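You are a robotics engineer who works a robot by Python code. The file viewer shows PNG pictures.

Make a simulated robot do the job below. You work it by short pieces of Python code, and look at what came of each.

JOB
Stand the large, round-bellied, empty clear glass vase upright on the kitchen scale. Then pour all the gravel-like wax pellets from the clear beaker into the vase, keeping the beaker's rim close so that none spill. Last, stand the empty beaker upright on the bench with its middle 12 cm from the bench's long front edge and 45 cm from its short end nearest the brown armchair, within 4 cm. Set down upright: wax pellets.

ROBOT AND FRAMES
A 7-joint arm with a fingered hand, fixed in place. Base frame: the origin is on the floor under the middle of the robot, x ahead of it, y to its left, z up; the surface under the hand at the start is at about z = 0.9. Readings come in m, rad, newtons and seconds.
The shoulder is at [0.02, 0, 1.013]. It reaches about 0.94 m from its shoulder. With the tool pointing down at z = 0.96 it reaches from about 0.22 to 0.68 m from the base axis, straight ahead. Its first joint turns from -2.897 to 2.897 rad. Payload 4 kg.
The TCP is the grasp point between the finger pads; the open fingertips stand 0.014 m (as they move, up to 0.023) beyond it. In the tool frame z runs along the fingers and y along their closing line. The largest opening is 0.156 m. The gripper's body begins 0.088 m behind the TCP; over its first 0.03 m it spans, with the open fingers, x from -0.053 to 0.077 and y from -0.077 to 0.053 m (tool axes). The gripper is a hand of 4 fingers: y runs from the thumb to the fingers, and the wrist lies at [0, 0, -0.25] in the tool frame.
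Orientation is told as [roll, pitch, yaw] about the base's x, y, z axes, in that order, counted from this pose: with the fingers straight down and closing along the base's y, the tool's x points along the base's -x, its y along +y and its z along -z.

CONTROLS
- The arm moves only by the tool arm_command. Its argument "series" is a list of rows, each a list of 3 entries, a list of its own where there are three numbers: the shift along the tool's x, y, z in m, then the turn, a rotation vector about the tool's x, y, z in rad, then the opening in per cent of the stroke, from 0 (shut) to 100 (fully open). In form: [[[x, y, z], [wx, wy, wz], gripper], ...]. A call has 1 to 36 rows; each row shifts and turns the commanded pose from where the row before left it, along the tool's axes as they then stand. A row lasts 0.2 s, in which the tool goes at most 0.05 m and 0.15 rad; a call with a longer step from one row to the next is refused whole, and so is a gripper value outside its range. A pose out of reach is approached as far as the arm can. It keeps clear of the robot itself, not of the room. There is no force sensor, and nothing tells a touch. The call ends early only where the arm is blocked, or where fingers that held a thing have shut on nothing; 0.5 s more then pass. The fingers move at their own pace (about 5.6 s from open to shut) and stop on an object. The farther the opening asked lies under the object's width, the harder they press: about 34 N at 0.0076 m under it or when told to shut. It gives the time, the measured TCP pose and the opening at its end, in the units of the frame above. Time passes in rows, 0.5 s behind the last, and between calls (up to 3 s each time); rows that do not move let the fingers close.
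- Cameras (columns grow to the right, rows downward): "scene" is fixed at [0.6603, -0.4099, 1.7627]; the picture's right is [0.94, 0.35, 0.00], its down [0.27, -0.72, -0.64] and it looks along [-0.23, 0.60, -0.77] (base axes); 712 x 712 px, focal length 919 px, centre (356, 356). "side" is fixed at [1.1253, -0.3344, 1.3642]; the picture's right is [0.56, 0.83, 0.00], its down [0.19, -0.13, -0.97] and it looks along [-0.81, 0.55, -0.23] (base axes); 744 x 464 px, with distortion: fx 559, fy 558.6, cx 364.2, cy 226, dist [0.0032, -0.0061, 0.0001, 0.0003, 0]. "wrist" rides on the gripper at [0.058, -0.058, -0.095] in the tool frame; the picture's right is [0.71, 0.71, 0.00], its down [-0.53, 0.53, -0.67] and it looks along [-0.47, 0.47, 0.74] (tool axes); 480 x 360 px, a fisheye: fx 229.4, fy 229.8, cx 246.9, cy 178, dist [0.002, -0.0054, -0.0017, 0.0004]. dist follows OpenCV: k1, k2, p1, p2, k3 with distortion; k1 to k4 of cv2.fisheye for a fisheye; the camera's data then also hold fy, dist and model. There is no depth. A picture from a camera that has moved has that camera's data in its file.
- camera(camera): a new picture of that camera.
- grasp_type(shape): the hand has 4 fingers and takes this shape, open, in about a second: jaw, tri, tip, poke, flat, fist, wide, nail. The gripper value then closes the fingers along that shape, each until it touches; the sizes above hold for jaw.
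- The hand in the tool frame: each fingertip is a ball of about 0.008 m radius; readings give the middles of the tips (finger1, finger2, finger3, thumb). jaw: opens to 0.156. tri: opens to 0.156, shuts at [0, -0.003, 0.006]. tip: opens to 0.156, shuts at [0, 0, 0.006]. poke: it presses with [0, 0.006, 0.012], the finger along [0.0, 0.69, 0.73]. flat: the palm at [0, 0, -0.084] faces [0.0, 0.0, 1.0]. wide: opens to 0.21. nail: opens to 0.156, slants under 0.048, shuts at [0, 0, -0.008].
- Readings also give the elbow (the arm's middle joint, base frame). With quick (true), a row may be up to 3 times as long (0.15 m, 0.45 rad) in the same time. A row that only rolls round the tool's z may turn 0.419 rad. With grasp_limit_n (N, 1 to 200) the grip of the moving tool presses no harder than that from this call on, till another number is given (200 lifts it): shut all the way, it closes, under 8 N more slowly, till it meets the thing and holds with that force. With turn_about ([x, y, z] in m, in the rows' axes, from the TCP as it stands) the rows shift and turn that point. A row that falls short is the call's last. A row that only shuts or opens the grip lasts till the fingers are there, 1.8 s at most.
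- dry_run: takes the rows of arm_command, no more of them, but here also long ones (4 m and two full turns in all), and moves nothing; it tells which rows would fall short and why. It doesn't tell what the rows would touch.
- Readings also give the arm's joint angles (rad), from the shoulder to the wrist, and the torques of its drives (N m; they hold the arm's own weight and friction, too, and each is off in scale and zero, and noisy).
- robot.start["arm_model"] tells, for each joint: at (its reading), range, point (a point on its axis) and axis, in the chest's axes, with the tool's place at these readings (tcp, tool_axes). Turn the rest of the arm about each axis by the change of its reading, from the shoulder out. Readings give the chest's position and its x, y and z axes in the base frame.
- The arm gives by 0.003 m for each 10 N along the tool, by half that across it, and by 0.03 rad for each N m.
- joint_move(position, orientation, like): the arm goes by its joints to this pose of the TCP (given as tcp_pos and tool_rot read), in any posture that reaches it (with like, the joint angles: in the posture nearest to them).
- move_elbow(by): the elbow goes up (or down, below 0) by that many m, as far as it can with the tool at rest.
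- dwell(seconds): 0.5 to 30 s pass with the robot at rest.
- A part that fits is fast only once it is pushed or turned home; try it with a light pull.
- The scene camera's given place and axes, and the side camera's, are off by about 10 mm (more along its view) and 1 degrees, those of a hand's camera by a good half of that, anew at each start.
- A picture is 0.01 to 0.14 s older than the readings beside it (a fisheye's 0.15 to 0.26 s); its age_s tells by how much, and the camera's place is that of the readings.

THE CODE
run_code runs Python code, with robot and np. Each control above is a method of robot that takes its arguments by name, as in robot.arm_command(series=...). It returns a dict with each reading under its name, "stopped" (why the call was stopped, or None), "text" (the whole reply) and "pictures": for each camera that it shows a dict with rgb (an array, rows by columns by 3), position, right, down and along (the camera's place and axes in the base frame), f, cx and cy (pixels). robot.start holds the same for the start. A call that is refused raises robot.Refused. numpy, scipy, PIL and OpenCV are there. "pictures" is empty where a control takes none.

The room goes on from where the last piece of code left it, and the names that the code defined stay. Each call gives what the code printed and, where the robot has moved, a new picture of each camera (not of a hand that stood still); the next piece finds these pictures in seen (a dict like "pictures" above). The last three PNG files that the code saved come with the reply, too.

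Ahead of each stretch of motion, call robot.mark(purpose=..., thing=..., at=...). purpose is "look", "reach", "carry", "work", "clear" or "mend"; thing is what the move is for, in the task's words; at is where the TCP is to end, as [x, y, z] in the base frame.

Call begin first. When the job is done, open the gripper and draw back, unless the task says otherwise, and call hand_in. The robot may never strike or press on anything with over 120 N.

Request:
begin()

```text
The code runs in /workdir/runs/start0.
time: 0.0
tcp_pos: [0.2989, 0.1516, 1.2689]
tool_rot: [0.0, -0.003, 0.0]
gripper_width: 0.1558
shape: jaw
fingertips: [[0.0857, -0.001, 0.0062], [-0.0002, 0.0856, 0.006], [-0.0859, -0.0002, 0.0058], [0.0005, -0.0867, 0.0061]]
joint angles: [0.86, -0.309, 0.962, 1.293, -2.861, -2.011, 1.772]
joint torques: [0.08, 1.06, -2.94, -7.2, 0.01, -0.01, 0.04]
elbow: [-0.0098, 0.0796, 1.3299]
chest position: [0.0002, 0.0014, 1.0141]
chest axes: [[1.0, 0.0, 0.0], [0.0, 1.0, 0.0], [0.0, 0.0, 1.0]]
at 0 s; pictures: scene, wrist, side
```

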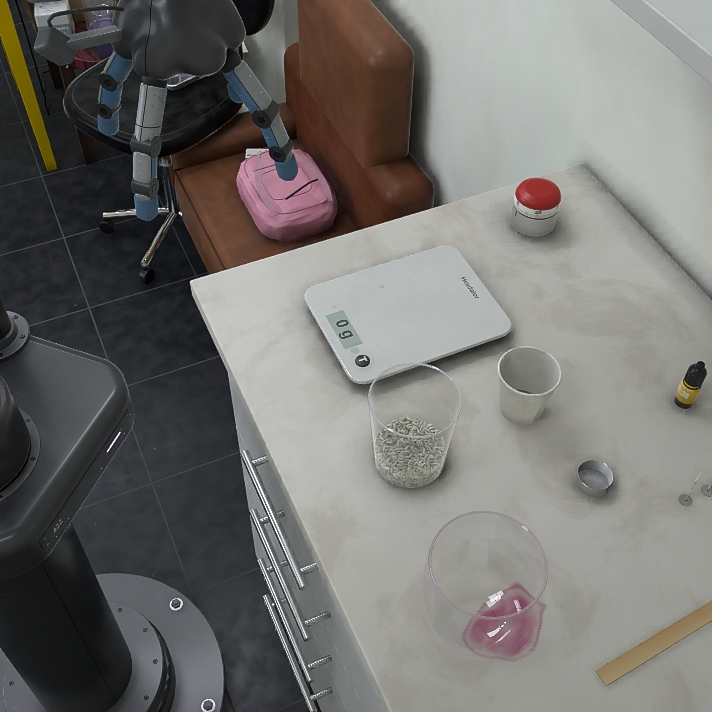

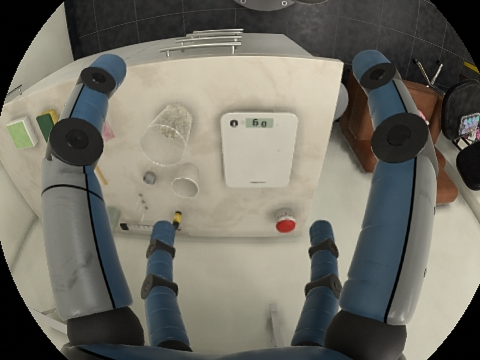

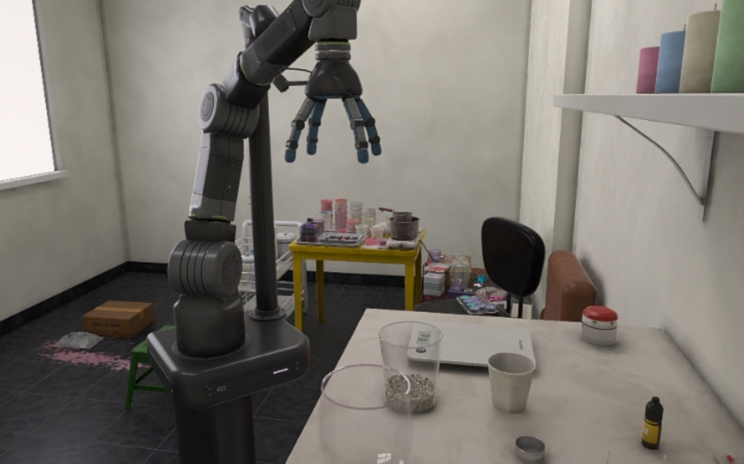

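```python
import numpy as np, cv2
from PIL import Image
S=robot.start
print({k:v for k,v in S.items() if k not in('pictures',)})
for k,p in S['pictures'].items():
    print(k,{a:b for a,b in p.items() if a!='rgb'})
def save(name,im,box=None,s=1):
    if box: im=im[box[1]:box[3],box[0]:box[2]]
    im=cv2.resize(im,None,fx=s,fy=s,interpolation=cv2.INTER_CUBIC)
    Image.fromarray(im).save(name)
P=S['pictures']
save('a.png',P['scene']['rgb'],(340,330,640,712),3)
save('b.png',P['side']['rgb'],(270,290,600,464),4)
save('c.png',P['wrist']['rgb'],None,3)
```

```text
{'stopped': None, 'text': 'time: 0.0\ntcp_pos: [0.2989, 0.1516, 1.2689]\ntool_rot: [0.0, -0.003, 0.0]\ngripper_width: 0.1558\nshape: jaw\nfingertips: [[0.0857, -0.001, 0.0062], [-0.0002, 0.0856, 0.006], [-0.0859, -0.0002, 0.0058], [0.0005, -0.0867, 0.0061]]\njoint angles: [0.86, -0.309, 0.962, 1.293, -2.861, -2.011, 1.772]\njoint torques: [0.08, 1.06, -2.94, -7.2, 0.01, -0.01, 0.04]\nelbow: [-0.0098, 0.0796, 1.3299]\nchest position: [0.0002, 0.0014, 1.0141]\nchest axes: [[1.0, 0.0, 0.0], [0.0, 1.0, 0.0], [0.0, 0.0, 1.0]]', 'time': 0.0, 'tcp_pos': [0.2989, 0.1516, 1.2689], 'tool_rot': [0.0, -0.003, 0.0], 'gripper_width': 0.1558, 'shape': 'jaw', 'fingertips': [[0.0857, -0.001, 0.0062], [-0.0002, 0.0856, 0.006], [-0.0859, -0.0002, 0.0058], [0.0005, -0.0867, 0.0061]], 'joint angles': [0.86, -0.309, 0.962, 1.293, -2.861, -2.011, 1.772], 'joint torques': [0.08, 1.06, -2.94, -7.2, 0.01, -0.01, 0.04], 'elbow': [-0.0098, 0.0796, 1.3299], 'chest position': [0.0002, 0.0014, 1.0141], 'chest axes': [[1.0, 0.0, 0.0], [0.0, 1.0, 0.0], [0.0, 0.0, 1.0]], 'arm_model': {'at': [0.8608, -0.3098, 0.96098, 1.29329, -2.86007, -2.0101, 1.77133], 'range': [[-2.86234, 2.86234], [-1.46608, 2.05949], [-2.56563, 2.56563], [0.03491, 2.56563], [-2.86234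, 2.86234], [-2.00713, 0.95993], [-3.00197, 3.00197]], 'point': [[0.02, 0.0, -0.1647], [0.02, 0.0, 0.0], [0.0006, 0.0226, 0.0931], [-0.0083, 0.0798, 0.3167], [0.0778, 0.1077, 0.399], [0.2972, 0.1522, 0.5053], [0.2975, 0.1523, 0.4353]], 'axis': [[0.0, 0.0, -1.0], [0.7584, 0.6518, 0.0], [-0.1987, 0.2312, 0.9524], [-0.0746, 0.9654, -0.2499], [0.8854, 0.1794, 0.4288], [0.1991, -0.98, -0.0012], [0.0036, 0.0019, -1.0]], 'slides': [False, False, False, False, False, False, False], 'tcp': [0.2981, 0.1527, 0.2549], 'tool_axes': [[-1.0, 0.0, -0.0036], [0.0, 1.0, 0.0019], [0.0036, 0.0019, -1.0]]}}
scene {'position': array([ 0.6603, -0.4099,  1.7627]), 'right': array([0.9355, 0.3533, 0.    ]), 'down': array([ 0.2707, -0.7168, -0.6426]), 'along': array([-0.227 ,  0.6012, -0.7662]), 'f': 919.3, 'cx': 356.0, 'cy': 356.0, 'age_s': 0.075}
wrist {'position': array([0.2408, 0.0954, 1.3631]), 'right': array([-0.7064,  0.7078, -0.0009]), 'down': array([0.5245, 0.5243, 0.6708]), 'along': array([ 0.4753,  0.4735, -0.7416]), 'f': 229.4, 'cx': 246.9, 'cy': 178.0, 'fy': 229.8, 'dist': array([ 0.002 , -0.0054, -0.0017,  0.0004]), 'model': 'fisheye', 'age_s': 0.175}
side {'position': array([ 1.1253, -0.3344,  1.3642]), 'right': array([0.561 , 0.8278, 0.    ]), 'down': array([ 0.1894, -0.1284, -0.9735]), 'along': array([-0.8059,  0.5461, -0.2288]), 'f': 559.0, 'cx': 364.2, 'cy': 226.0, 'fy': 558.6, 'dist': array([ 0.0032, -0.0061,  0.0001,  0.0003,  0.    ]), 'model': 'radial', 'age_s': 0.062}
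at 0 s; pictures: a.png, b.png, c.png
```

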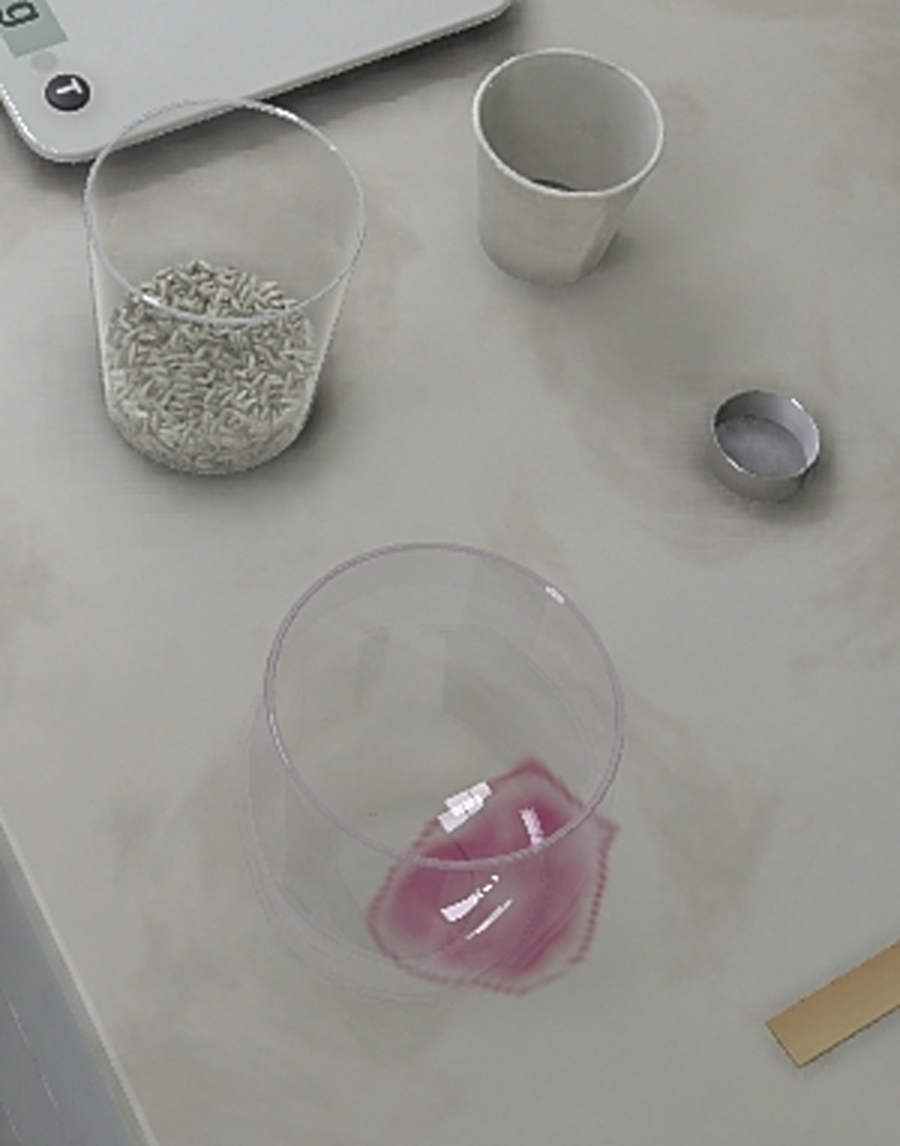

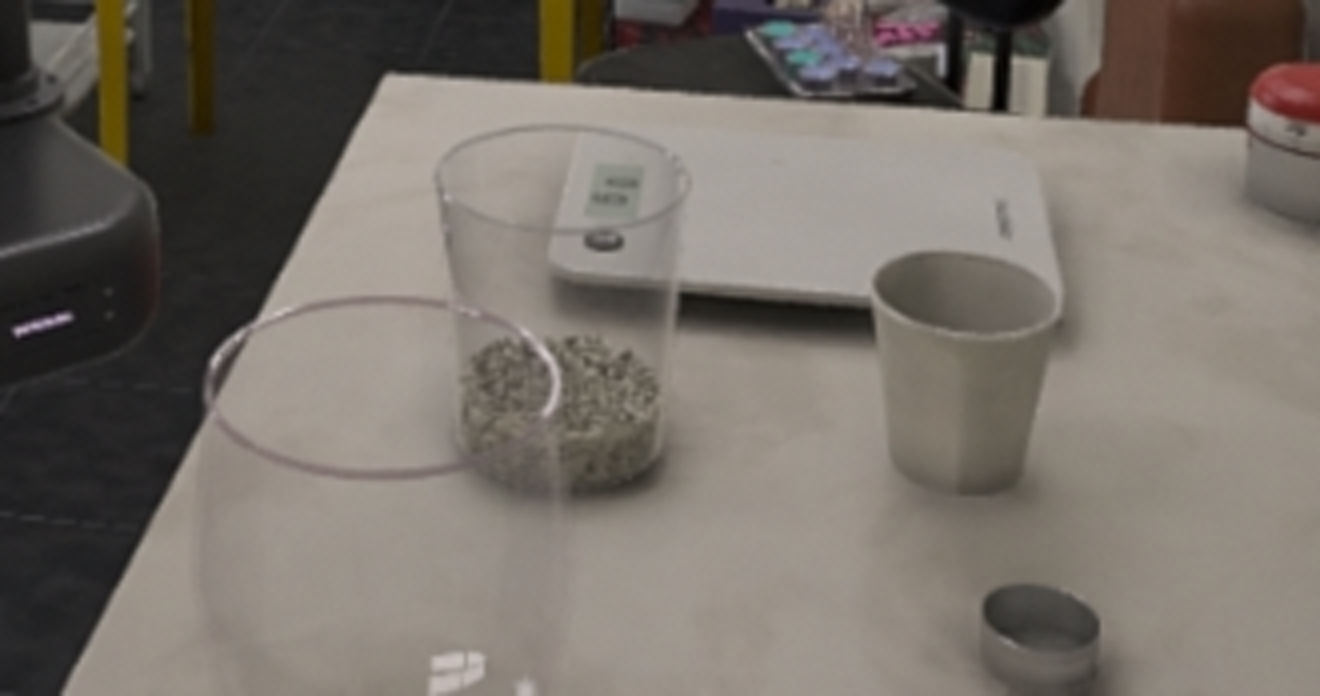

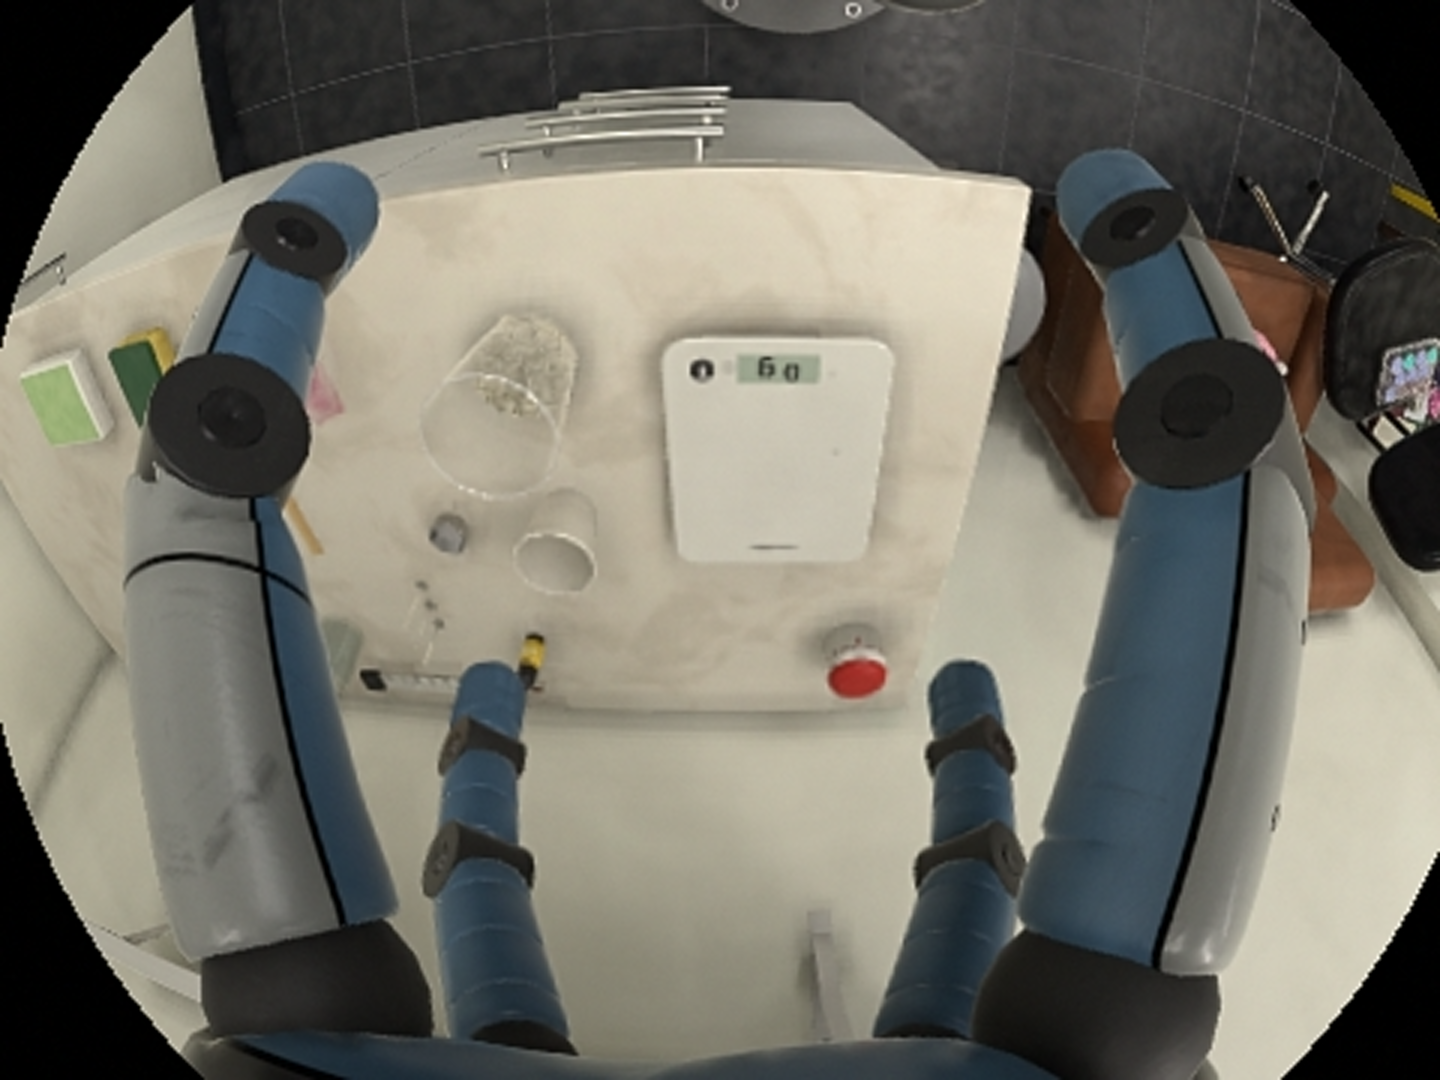

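```python
from scipy.spatial.transform import Rotation as Rot
from scipy.optimize import least_squares
def camR(p): return np.array([p['right'],p['down'],p['along']],float)
def proj(p,X):
    X=np.atleast_2d(np.array(X,float))
    c=(X-p['position'])@camR(p).T
    fx=p['f'];fy=p.get('fy',fx)
    if p.get('model')=='fisheye':
        r=np.hypot(c[:,0],c[:,1]); th=np.arctan2(r,c[:,2]);k=p['dist']
        td=th*(1+k[0]*th**2+k[1]*th**4+k[2]*th**6+k[3]*th**8)
        x=td*c[:,0]/np.maximum(r,1e-9);y=td*c[:,1]/np.maximum(r,1e-9)
    else:
        x=c[:,0]/c[:,2];y=c[:,1]/c[:,2]
        if 'dist' in p:
            k1,k2,p1,p2,k3=p['dist'];r2=x*x+y*y;d=1+k1*r2+k2*r2**2+k3*r2**3
            x,y=x*d+2*p1*x*y+p2*(r2+2*x*x),y*d+p1*(r2+2*y*y)+2*p2*x*y
    return np.c_[fx*x+p['cx'],fy*y+p['cy']]
def ray(p,uv):
    fx=p['f'];fy=p.get('fy',fx)
    x=(uv[0]-p['cx'])/fx;y=(uv[1]-p['cy'])/fy
    if p.get('model')=='fisheye':
        td=np.hypot(x,y);k=p['dist'];th=td
        for i in range(20): th=td/(1+k[0]*th**2+k[1]*th**4+k[2]*th**6+k[3]*th**8)
        d=np.array([np.sin(th)*x/td,np.sin(th)*y/td,np.cos(th)])
    else:
        if 'dist' in p:
            K=np.array([[fx,0,p['cx']],[0,fy,p['cy']],[0,0,1]])
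            x,y=cv2.undistortPoints(np.array([[uv]],float),K,np.array(p['dist'],float))[0,0]
        d=np.array([x,y,1.]);d/=np.linalg.norm(d)
    return d@camR(p)
def onz(p,uv,z):
    d=ray(p,uv);return p['position']+d*(z-p['position'][2])/d[2]
def tri(obs):
    A=np.zeros((3,3));b=np.zeros(3)
    for p,uv in obs:
        d=ray(p,uv);M=np.eye(3)-np.outer(d,d);A+=M;b+=M@p['position']
    X=np.linalg.solve(A,b)
    return X,[np.round(proj(p,X)[0]-uv,1) for p,uv in obs]
def grid(name,im,box,s,step=10,enh=False):
    c=im[box[1]:box[3],box[0]:box[2]]
    if enh:
        c=c.astype(np.float32);lo,hi=np.percentile(c,enh),np.percentile(c,100-enh);c=np.clip((c-lo)/(hi-lo)*255,0,255).astype(np.uint8)
    c=cv2.resize(c,None,fx=s,fy=s,interpolation=cv2.INTER_CUBIC).copy()
    for u in range((box[0]//step+1)*step,box[2],step):
        X=int((u-box[0]+.5)*s);cv2.line(c,(X,0),(X,8),(255,255,0),1)
        if u%(2*step)==0: cv2.putText(c,str(u),(X-12,20),0,.4,(255,0,0),1)
    for v in range((box[1]//step+1)*step,box[3],step):
        Y=int((v-box[1]+.5)*s);cv2.line(c,(0,Y),(8,Y),(255,255,0),1)
        if v%(2*step)==0: cv2.putText(c,str(v),(10,Y+4),0,.4,(255,0,0),1)
    Image.fromarray(c).save(name)
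# average several pictures to reduce the noise
def avg(cam,n=6):
    ps=[robot.camera(camera=cam)['pictures'][cam] for i in range(n)]
    p=dict(ps[-1]);p['rgb']=np.mean([q['rgb'].astype(float) for q in ps],0).round().astype(np.uint8)
    print(cam,np.std([q['rgb'].astype(float) for q in ps],0).mean())
    return p
A0={c:avg(c,4) for c in('scene','side','wrist')}
save('a.png',A0['scene']['rgb'],None,2)
save('b.png',A0['side']['rgb'],None,2)
grid('c.png',A0['scene']['rgb'],(400,490,570,690),6,enh=6)
```

```text
scene 0.619585853989336
side 0.6031203404097413
wrist 5.914474448310202
at 0 s; pictures: a.png, b.png, c.png
```

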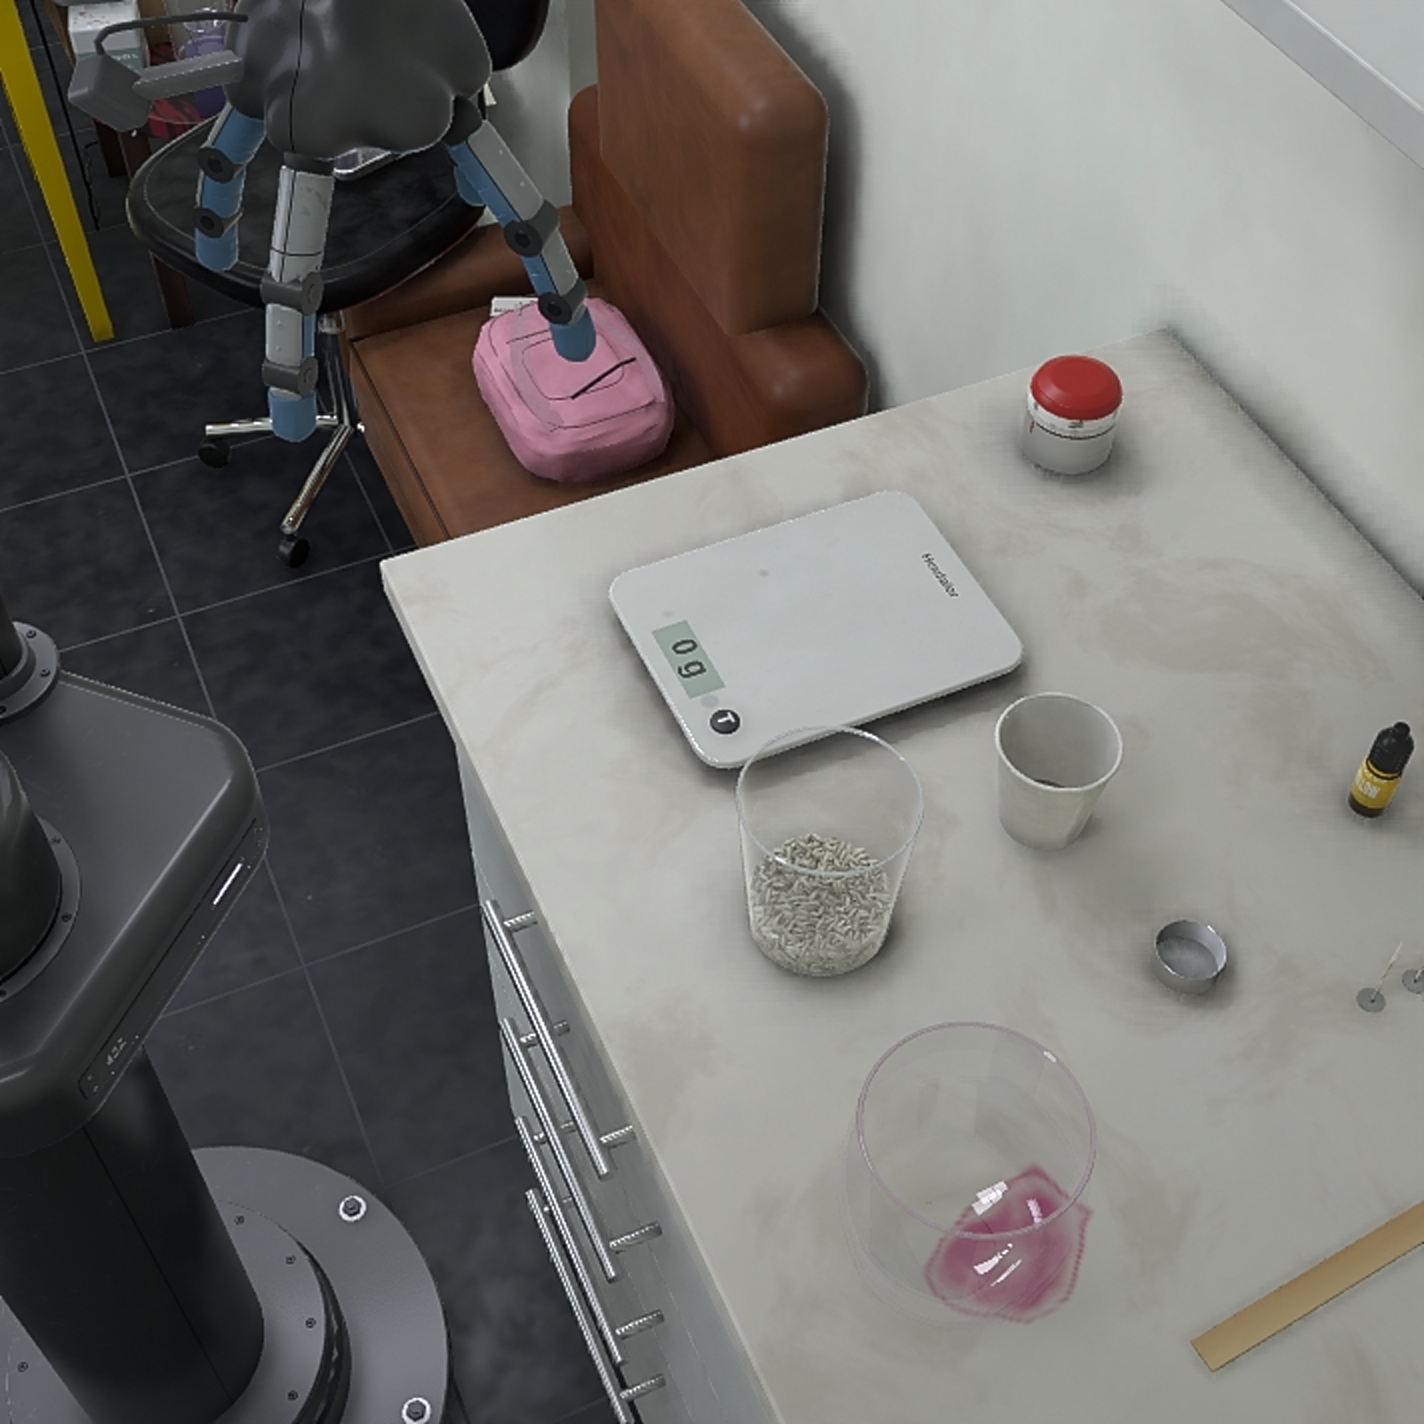

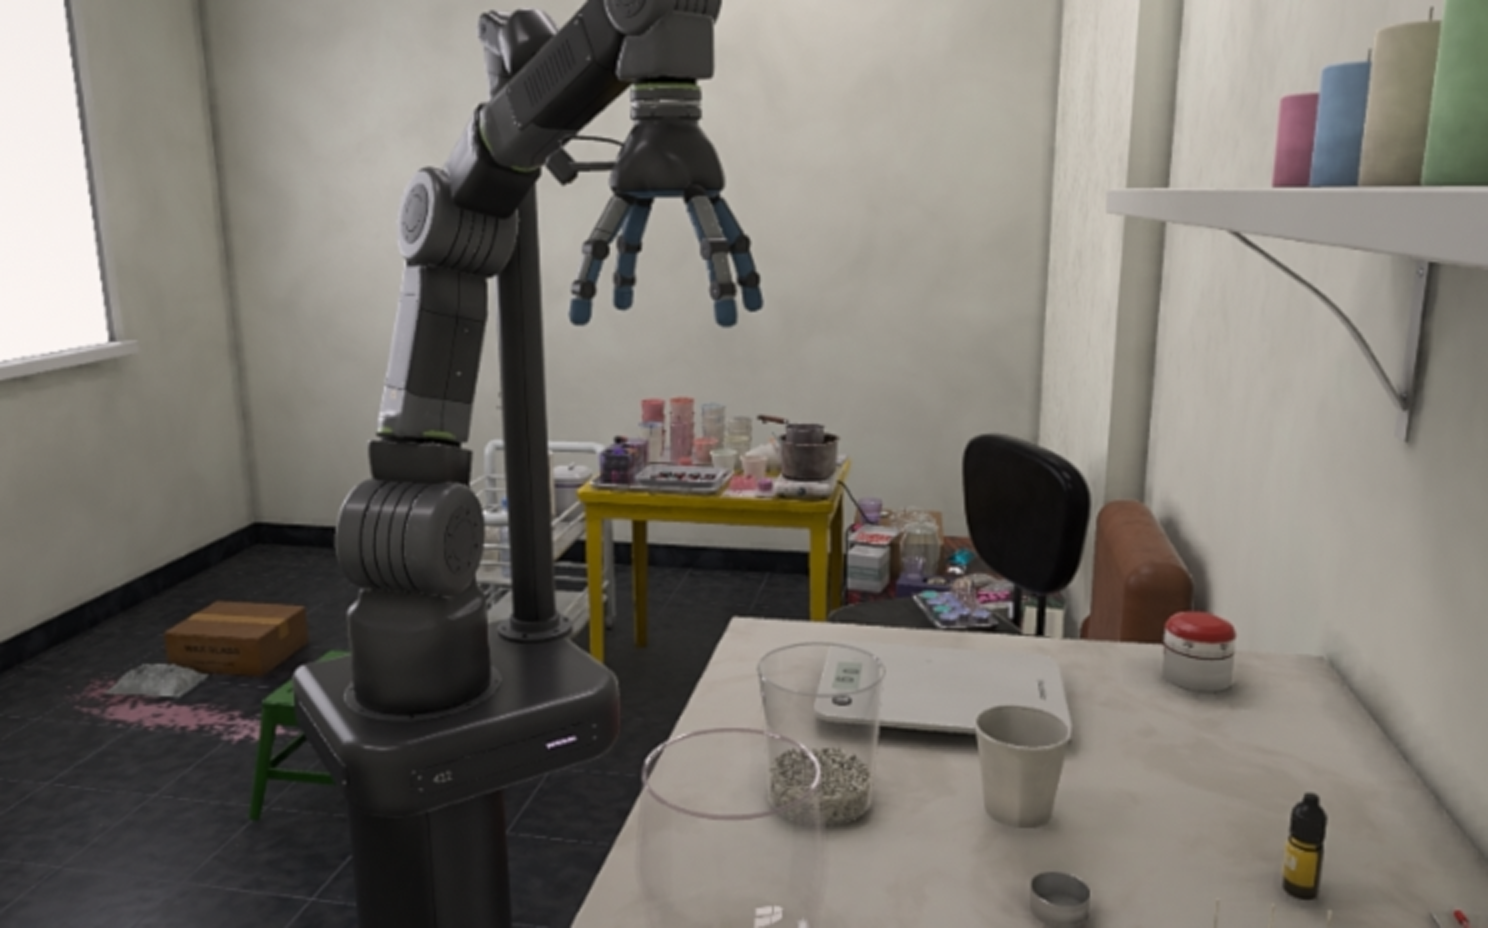

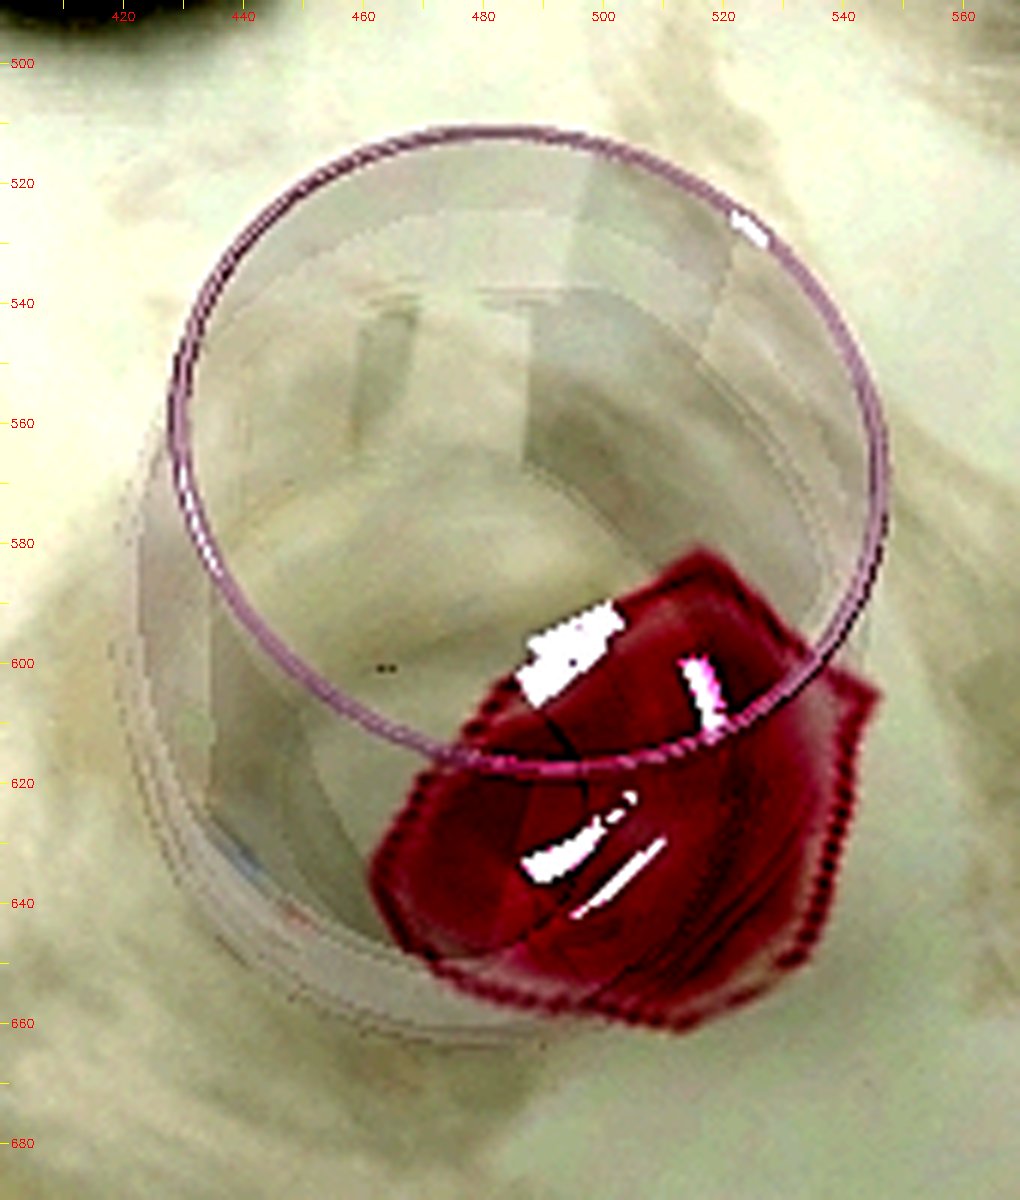

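```python
W0=robot.camera(camera='wrist')['pictures']['wrist']
print({a:b for a,b in W0.items() if a!='rgb'})
def tiles(name,im,pts,h=14,s=10,cols=5):
    T=[]
    pad=cv2.copyMakeBorder(im,40,40,40,40,cv2.BORDER_CONSTANT)
    for n,(u,v) in pts.items():
        ui,vi=int(round(u)),int(round(v))
        c=pad[vi+40-h:vi+40+h+1,ui+40-h:ui+40+h+1].astype(np.float32)
        lo,hi=c.min(),c.max();c=((c-lo)/(hi-lo+1e-6)*255).astype(np.uint8)
        c=cv2.resize(c,None,fx=s,fy=s,interpolation=cv2.INTER_CUBIC).copy()
        X=int((u-ui+h+.5)*s);Y=int((v-vi+h+.5)*s)
        cv2.drawMarker(c,(X,Y),(255,0,0),cv2.MARKER_CROSS,14,1)
        cv2.putText(c,f"{n} {u:.1f},{v:.1f}",(3,14),0,.5,(0,255,0),1)
        c[:,-1]=0;c[-1]=0
        T.append(c)
    while len(T)%cols: T.append(np.zeros_like(T[0]))
    Image.fromarray(np.vstack([np.hstack(T[i:i+cols]) for i in range(0,len(T),cols)])).save(name)
sc=dict(corner=(190.3,280.5),T=(362,360.3),spot=(381.5,286.3),d1=(325.6,314.7),d2=(343,310),d3=(361.7,342.8),d4=(344,348.5),back=(584,163.5),tea=(595,473.5),cup=(529,370),red=(537.7,190),wick1=(685.3,499.7),stick=(596,671.5),stick2=(606,685),logo=(470,287.5),
 f1=(108.3,125),thumb=(146.3,210),f3=(287,170.5),f2=(235.5,94))
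sd=dict(corner=(366.3,308.3),T=(420.7,349.7),spot=(464.3,330),d1=(418.7,330.7),d2=(430.5,331),d3=(428.7,344.7),d4=(416,344),back=(663,327.5),tea=(530,443.8),cup=(511,363),red=(600,310.5),logo=(520.5,344.5),
 f1=(311.3,149),thumb=(289.7,156.5),f3=(362.7,157),f2=(376.3,150))
wr=dict(corner=(343,62),T=(233.7,123),spot=(278.3,150.3),d1=(273,117.8),d2=(272.7,127.5),d3=(245.3,127.3),d4=(245.2,117.5),back=(302,236),tea=(148.5,178.5),cup=(184.7,187),red=(285.3,226),wick1=(140,195),logo=(257.7,182))
tiles('a.png',A0['scene']['rgb'],sc);tiles('b.png',A0['side']['rgb'],sd);tiles('c.png',W0['rgb'],wr)
```

```text
{'position': array([0.2408, 0.0954, 1.3631]), 'right': array([-0.7064,  0.7078, -0.0009]), 'down': array([0.5245, 0.5243, 0.6708]), 'along': array([ 0.4753,  0.4735, -0.7416]), 'f': 229.4, 'cx': 246.9, 'cy': 178.0, 'fy': 229.8, 'dist': array([ 0.002 , -0.0054, -0.0017,  0.0004]), 'model': 'fisheye', 'age_s': 0.175}
at 0 s; pictures: a.png, b.png, c.png
```

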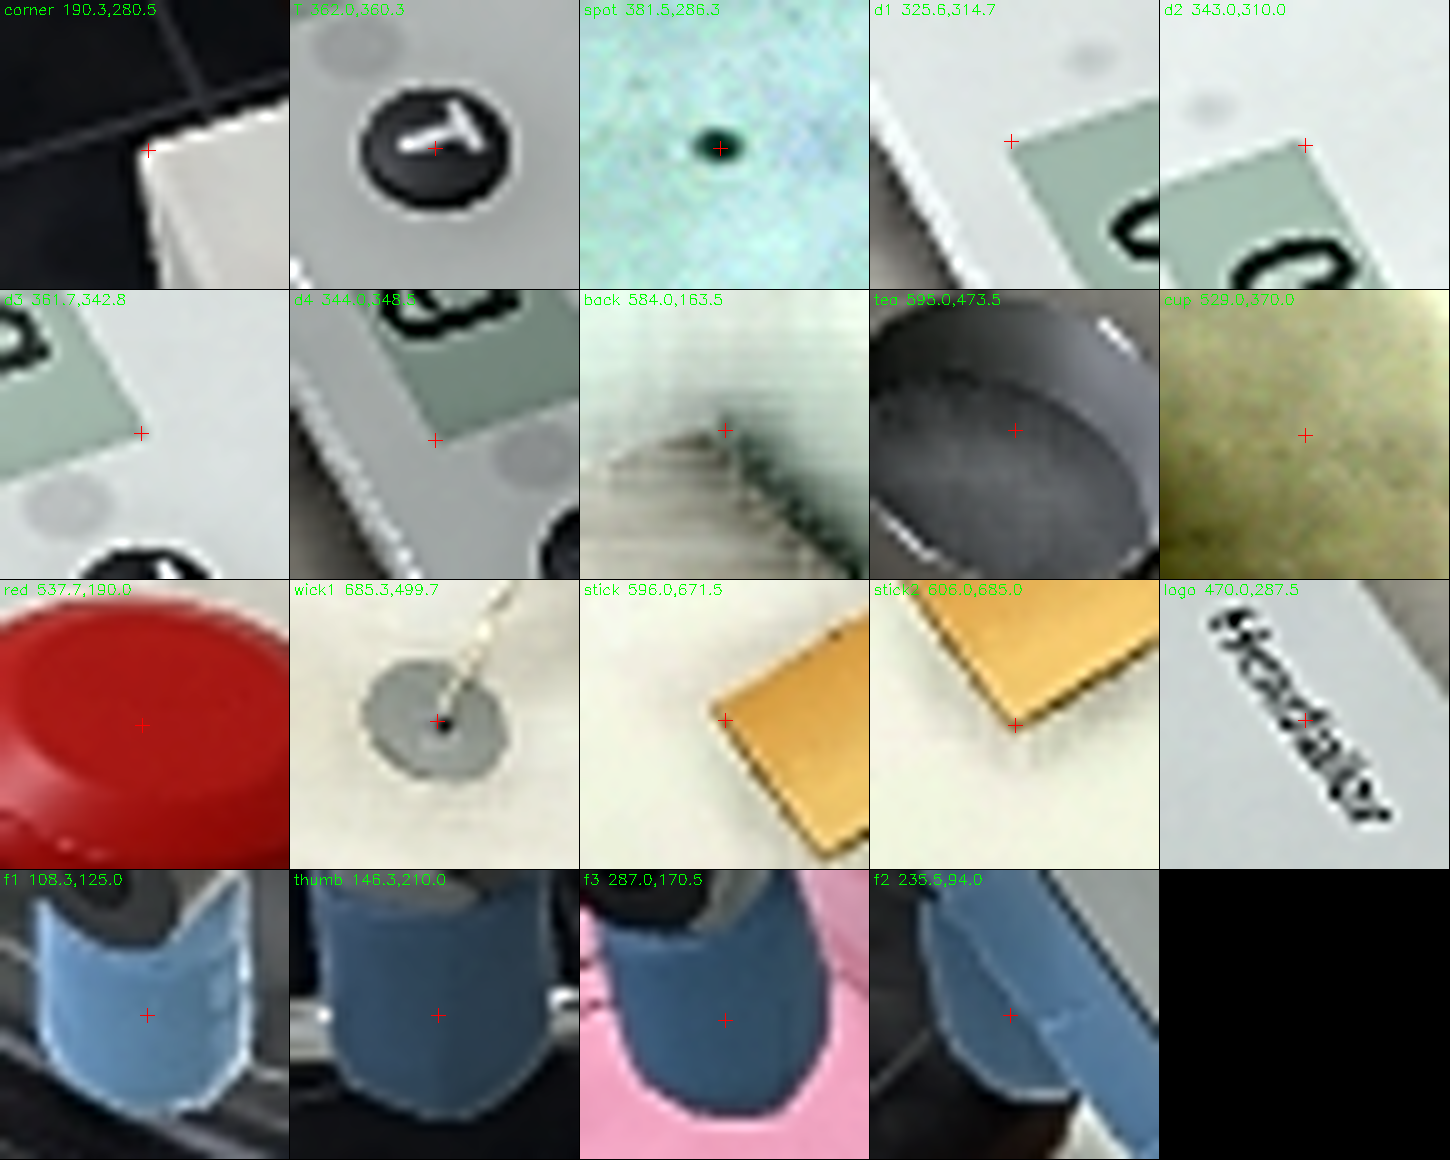

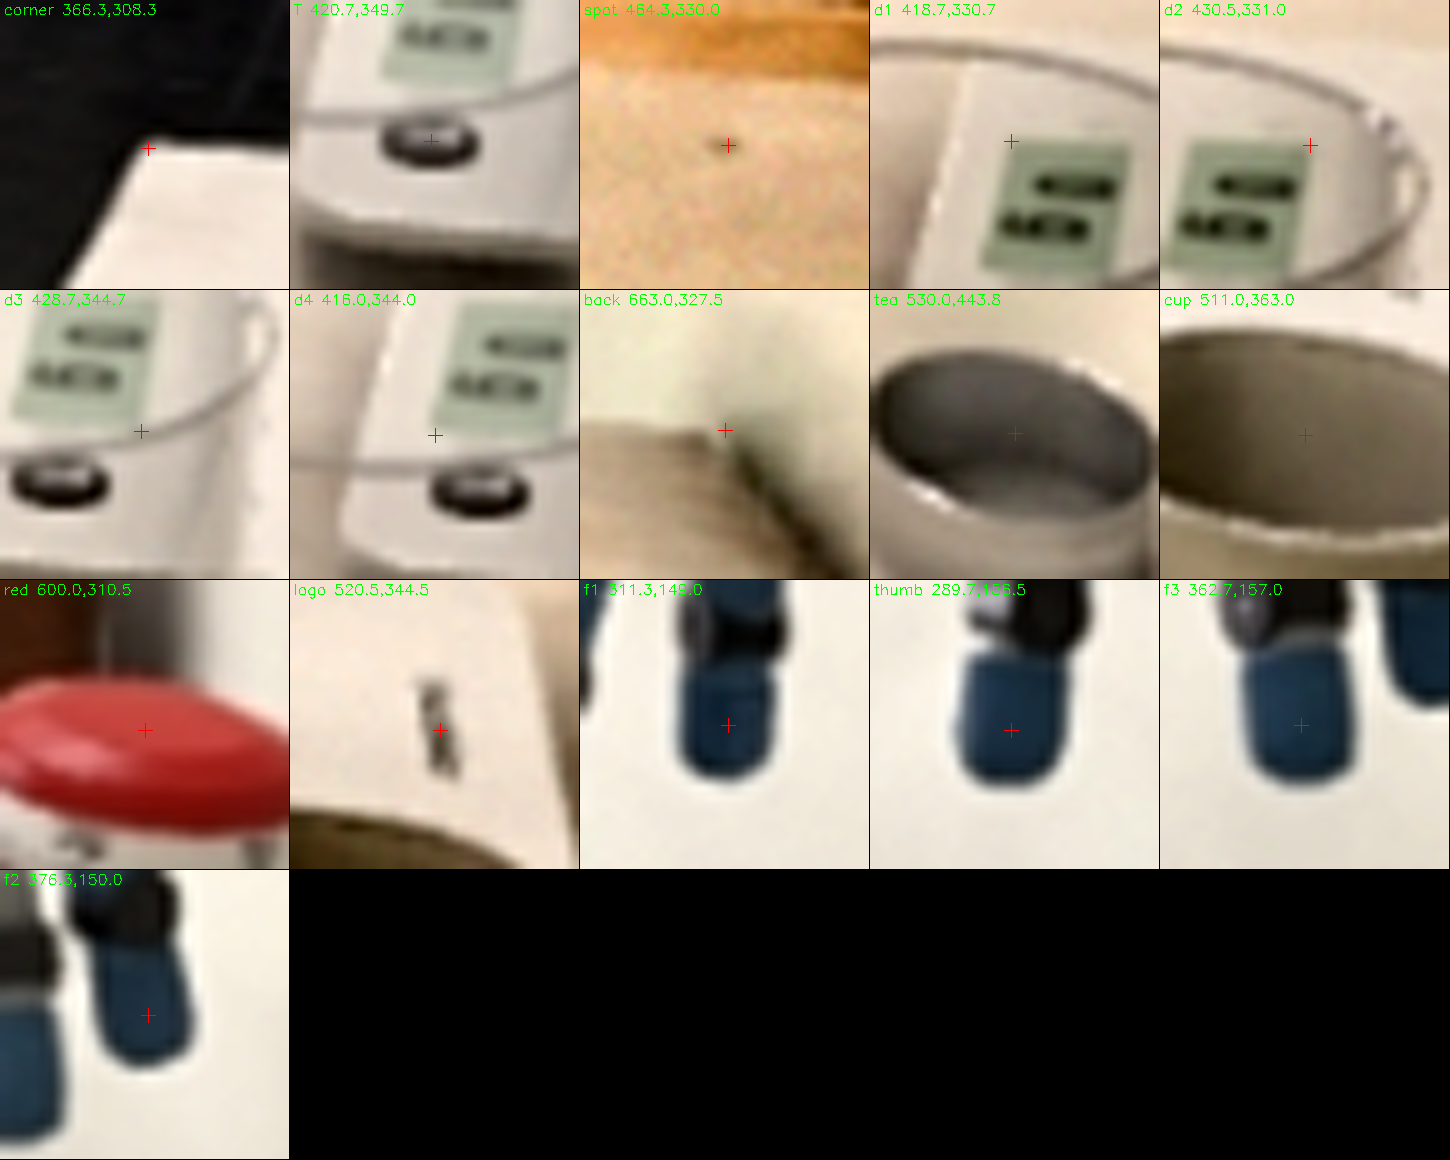

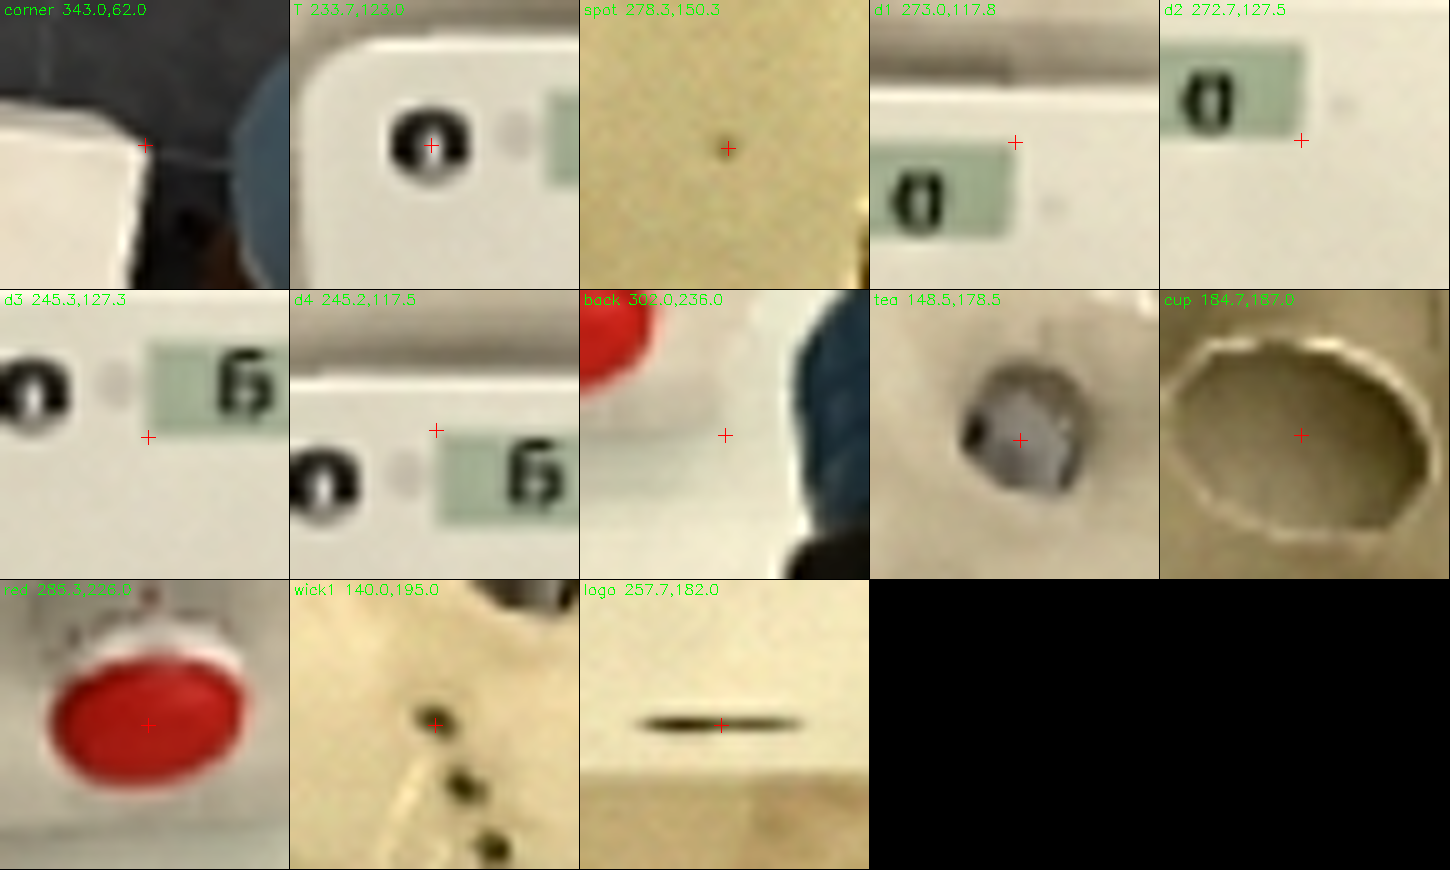

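```python
R0=np.diag([-1.,1,-1])
def toolR(rpy): return Rot.from_euler('xyz',rpy).as_matrix()@R0
def rpy_of(R): return Rot.from_matrix(R@R0.T).as_euler('xyz')
print(toolR(S['tool_rot']))
sc.update(corner=(189.8,280.3),back=(583,163.7),red=(538.2,187.8),logo=(469.5,287.2));sd.update(corner=(366,307.6),back=(661.5,327.8),d3=(428.4,344.2),d4=(415.5,343.3),spot=(463.8,330),red=(600,309.8))
wr.update(corner=(343.5,62.2),back=(301,235),red=(285.8,226.8))
def tipsW(r):
    R=toolR(r['tool_rot']);return dict(zip(['f1','f2','f3','thumb'],np.array(r['tcp_pos'])+np.array(r['fingertips'])@R.T))
def corr(p,d):
    # d: shift in camera axes, rotation in camera axes
    q=dict(p);C=camR(p);U,_,Vt=np.linalg.svd(C);C=U@Vt
    q['position']=np.array(p['position'])+d[:3]@C
    C2=Rot.from_rotvec(d[3:]).as_matrix()@C
    q['right'],q['down'],q['along']=C2;return q
S2=dict(S);S2['fingertips']=[[.086,0,.006],[0,.086,.006],[-.086,0,.006],[0,-.086,.006]]
known=tipsW(S2)
for c,o in(('scene',sc),('side',sd)):
    for n in known: print(c,n,proj(A0[c],known[n])[0]-o[n])
print(proj(W0,list(known.values())))
wr.update(f1=(367.5,64.5),thumb=(110,69),f3=(164,230.5),f2=(321,230.5))
OBS=[('scene',A0['scene'],sc),('side',A0['side'],sd),('wrist',W0,wr)]
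def BA(OBS,known,groups,sig={},verbose=True):
    cnt={}
    for c,p,o in OBS:
        for n in o: cnt[n]=cnt.get(n,0)+1
    names=[n for n in cnt if cnt[n]>1 and n not in known]
    X0=np.array([tri([(p,o[n]) for c,p,o in OBS if n in o])[0] for n in names])
    cams=['scene','side','wrist']
    def unpack(x): return dict(zip(cams,x[:18].reshape(3,6))),dict(zip(names,x[18:].reshape(-1,3)))
    def res(x,show=False):
        D,X=unpack(x);r=[]
        for c in cams:
            k=.55 if c=='wrist' else 1
            r+=list(D[c]/(k*np.array([.006,.006,.01,.01,.01,.01])))
        for c,p,o in OBS:
            q=corr(p,D[c])
            for n,uv in o.items():
                Y=known.get(n,X.get(n))
                if Y is None: continue
                e=proj(q,Y)[0]-uv
                s=sig.get(n,.4)
                if n in known: s={'scene':1.5,'side':.8,'wrist':3}[c]
                r+=list(e/s)
                if show and np.abs(e).max()>.7: print(c,n,e.round(1))
        for g in groups:
            g=[n for n in g if n in X];z=np.array([X[n][2] for n in g]);r+=list((z-z.mean())/.0007)
        return np.array(r)
    s=least_squares(res,np.r_[np.zeros(18),X0.ravel()],x_scale=.01)
    res(s.x,verbose);D,X=unpack(s.x)
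    sd_=np.sqrt(np.diag(np.linalg.inv(s.jac.T@s.jac)))
    if verbose:
        print('cost',s.cost)
        for c in D: print(c,D[c].round(4))
        for i,n in enumerate(X): print(n,X[n].round(4),sd_[18+3*i:21+3*i].round(4))
    return D,X
groups=[['corner','back','wick1'],['spot','d1','d2','d3','d4','logo']]
sig=dict(back=1.5,red=1.2,tea=.8,cup=.7)
D,X=BA(OBS,known,groups,sig)
```

```text
[[-0.9999955  0.         0.003    ]
 [ 0.         1.         0.       ]
 [-0.003      0.        -0.9999955]]
scene f1 [1.57561812 4.88262783]
scene f2 [2.86601978 2.88433825]
scene f3 [-0.56950718  2.27811756]
scene thumb [1.46514656 2.1480928 ]
side f1 [-6.89421239  2.62173242]
side f2 [-6.57053379  2.74057121]
side f3 [-6.73481043  3.20311289]
side thumb [-7.08966825  2.25529465]
[[373.2579777   66.33731505]
 [323.54163762 226.65501492]
 [167.58240495 226.76711371]
 [116.17250718  67.5169981 ]]
scene thumb [-0.7 -1. ]
scene f3 [-1.6 -0.1]
scene f2 [ 1.9 -0.6]
wrist tea [0.  0.8]
wrist red [0.4 1. ]
wrist f1 [1.7 1.5]
wrist thumb [-1.5  0.9]
wrist f3 [-1.  -1.2]
wrist f2 [-0.7 -1.5]
cost 14.660238390848688
scene [-0.0016 -0.0026  0.0038  0.0043 -0.0041  0.007 ]
side [-0.0052  0.0062 -0.0033 -0.0014  0.007  -0.0045]
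wrist [ 0.0027 -0.0009  0.0017 -0.0038 -0.0038 -0.0036]
corner [0.1621 0.3048 0.9029] [0.002  0.0023 0.0029]
T [0.424  0.2449 0.922 ] [0.0015 0.0018 0.0024]
spot [0.4037 0.3682 0.9213] [0.0016 0.0023 0.0025]
d1 [0.3562 0.2965 0.9213] [0.0014 0.0019 0.0024]
d2 [0.3728 0.3123 0.9215] [0.0015 0.002  0.0024]
d3 [0.4141 0.2706 0.9216] [0.0015 0.0019 0.0024]
d4 [0.3975 0.2542 0.9215] [0.0014 0.0018 0.0024]
back [0.5898 0.7286 0.9031] [0.0032 0.0061 0.003 ]
tea [0.7131 0.1891 0.9198] [0.0026 0.0024 0.0028]
cup [0.6143 0.2601 0.9714] [0.0021 0.0022 0.0024]
red [0.5495 0.5761 0.9632] [0.0026 0.0048 0.0036]
wick1 [0.8121 0.203  0.9033] [0.0031 0.0027 0.0029]
logo [0.5082 0.4073 0.9212] [0.0019 0.0027 0.0025]
at 0 s; pictures: none, as the robot has not moved
```

```python
CS=corr(A0['scene'],D['scene']);CD=corr(A0['side'],D['side']);CW=corr(W0,D['wrist'])
def circ(c,r,n=360,R=None):
    t=np.linspace(0,2*np.pi,n);P_=np.c_[r*np.cos(t),r*np.sin(t),0*t]
    if R is not None:P_=P_@R.T
    return np.array(c)+P_
def fitcirc(obs,x0):
    def res(x):
        r=[]
        for p,pts in obs:
            uv=proj(p,circ(x[:3],x[3],2000))
            for q in pts: r.append(np.min(np.linalg.norm(uv-q,axis=1))*(1 if cv2.pointPolygonTest(uv.astype(np.float32),(float(q[0]),float(q[1])),False)>0 else -1))
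        return r
    s=least_squares(res,x0,x_scale=.01,diff_step=1e-3);print(s.x.round(4),np.round(s.fun,1));return s.x
z6=lambda L:[(400+u/6-.5,490+v/6-.5) for u,v in L]
z3=lambda L:[(340+u/3-.5,330+v/3-.5) for u,v in L]
z4=lambda L:[(270+u/4-.5,290+v/4-.5) for u,v in L]
w3=lambda L:[(u/3-.5,v/3-.5) for u,v in L]
vr=fitcirc([(CS,z6([(500,132),(177,410),(880,470),(560,769),(300,190),(750,228),(300,675),(790,688),(205,535)])),(CD,z4([(208,385),(558,388),(385,299),(380,474),(270,318),(490,318),(270,450),(500,452)]))],[.6,0,1.05,.05])
br=fitcirc([(CS,z3([(87,205),(363,215),(222,100),(228,322),(152,300),(330,143),(130,130)])),(CD,z4([(437,180),(690,180),(560,126),(570,230),(672,158)])),(CW,w3([(421,425),(490,498),(561,440),(480,373),(440,472)]))],[.5,.15,1.03,.04])
cr=fitcirc([(CS,z3([(476,115),(661,130),(560,50),(570,194)])),(CD,z4([(873,282),(1060,300),(955,251),(970,336)]))],[.61,.26,.97,.035])
zb=.9025
e1=onz(CS,(189.8,280.3),zb);e2=onz(CS,(340+157/3,330+1145/3),zb);e3=X['back']
print(e1,e2,e3,np.degrees(np.arctan2(*(e2-e1)[1::-1])),np.degrees(np.arctan2(*(e3-e1)[1::-1])))
for q in w3([(700,178),(400,203),(200,252),(20,318)]): print(onz(CW,q,zb))
# shelf
print(tri([(CD,(553.5,96.5)),(CD,(553.5,96.5)),(CS,(612,0))]))
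grid('a.png',A0['side']['rgb'],(300,310,460,464),7,enh=4)
grid('b.png',A0['scene']['rgb'],(355,350,475,500),7,enh=2)
```

```text
[ 0.6366 -0.0151  1.0332  0.0505] [-0.1 -0.4 -0.1  0.1 -0.2  0.6 -0.6 -0.4  0.4  0.4 -0.4  0.3  0.2 -0.1
  0.4  1.2 -0.3]
[0.5164 0.1477 1.0109 0.0471] [ 0.1  0.1 -0.2 -0.3  0.5  0.   0.7 -0.4  0.2 -0.3  0.5  0.6  0.3 -0.7
 -0.9 -0.5 -0.4]
[0.6145 0.2594 0.9728 0.0339] [ 0.   0.  -0.2 -0.2  0.2  0.2 -0.1 -0.1]
[0.16182927 0.30497792 0.9025    ] [ 0.59174913 -0.12199094  0.9025    ] [0.5897718  0.72856693 0.90310553] -44.80268262696084 44.70707417629334
[0.3272559  0.14942114 0.9025    ]
[ 0.47642159 -0.00382384  0.9025    ]
[ 0.62137629 -0.14641574  0.9025    ]
[ 0.85051307 -0.37624899  0.9025    ]
(array([0.59988826, 0.33751792, 1.35863714]), [array([ 2.1, -2. ]), array([ 2.1, -2. ]), array([-7.1,  7.2])])
at 0 s; pictures: a.png, b.png
```

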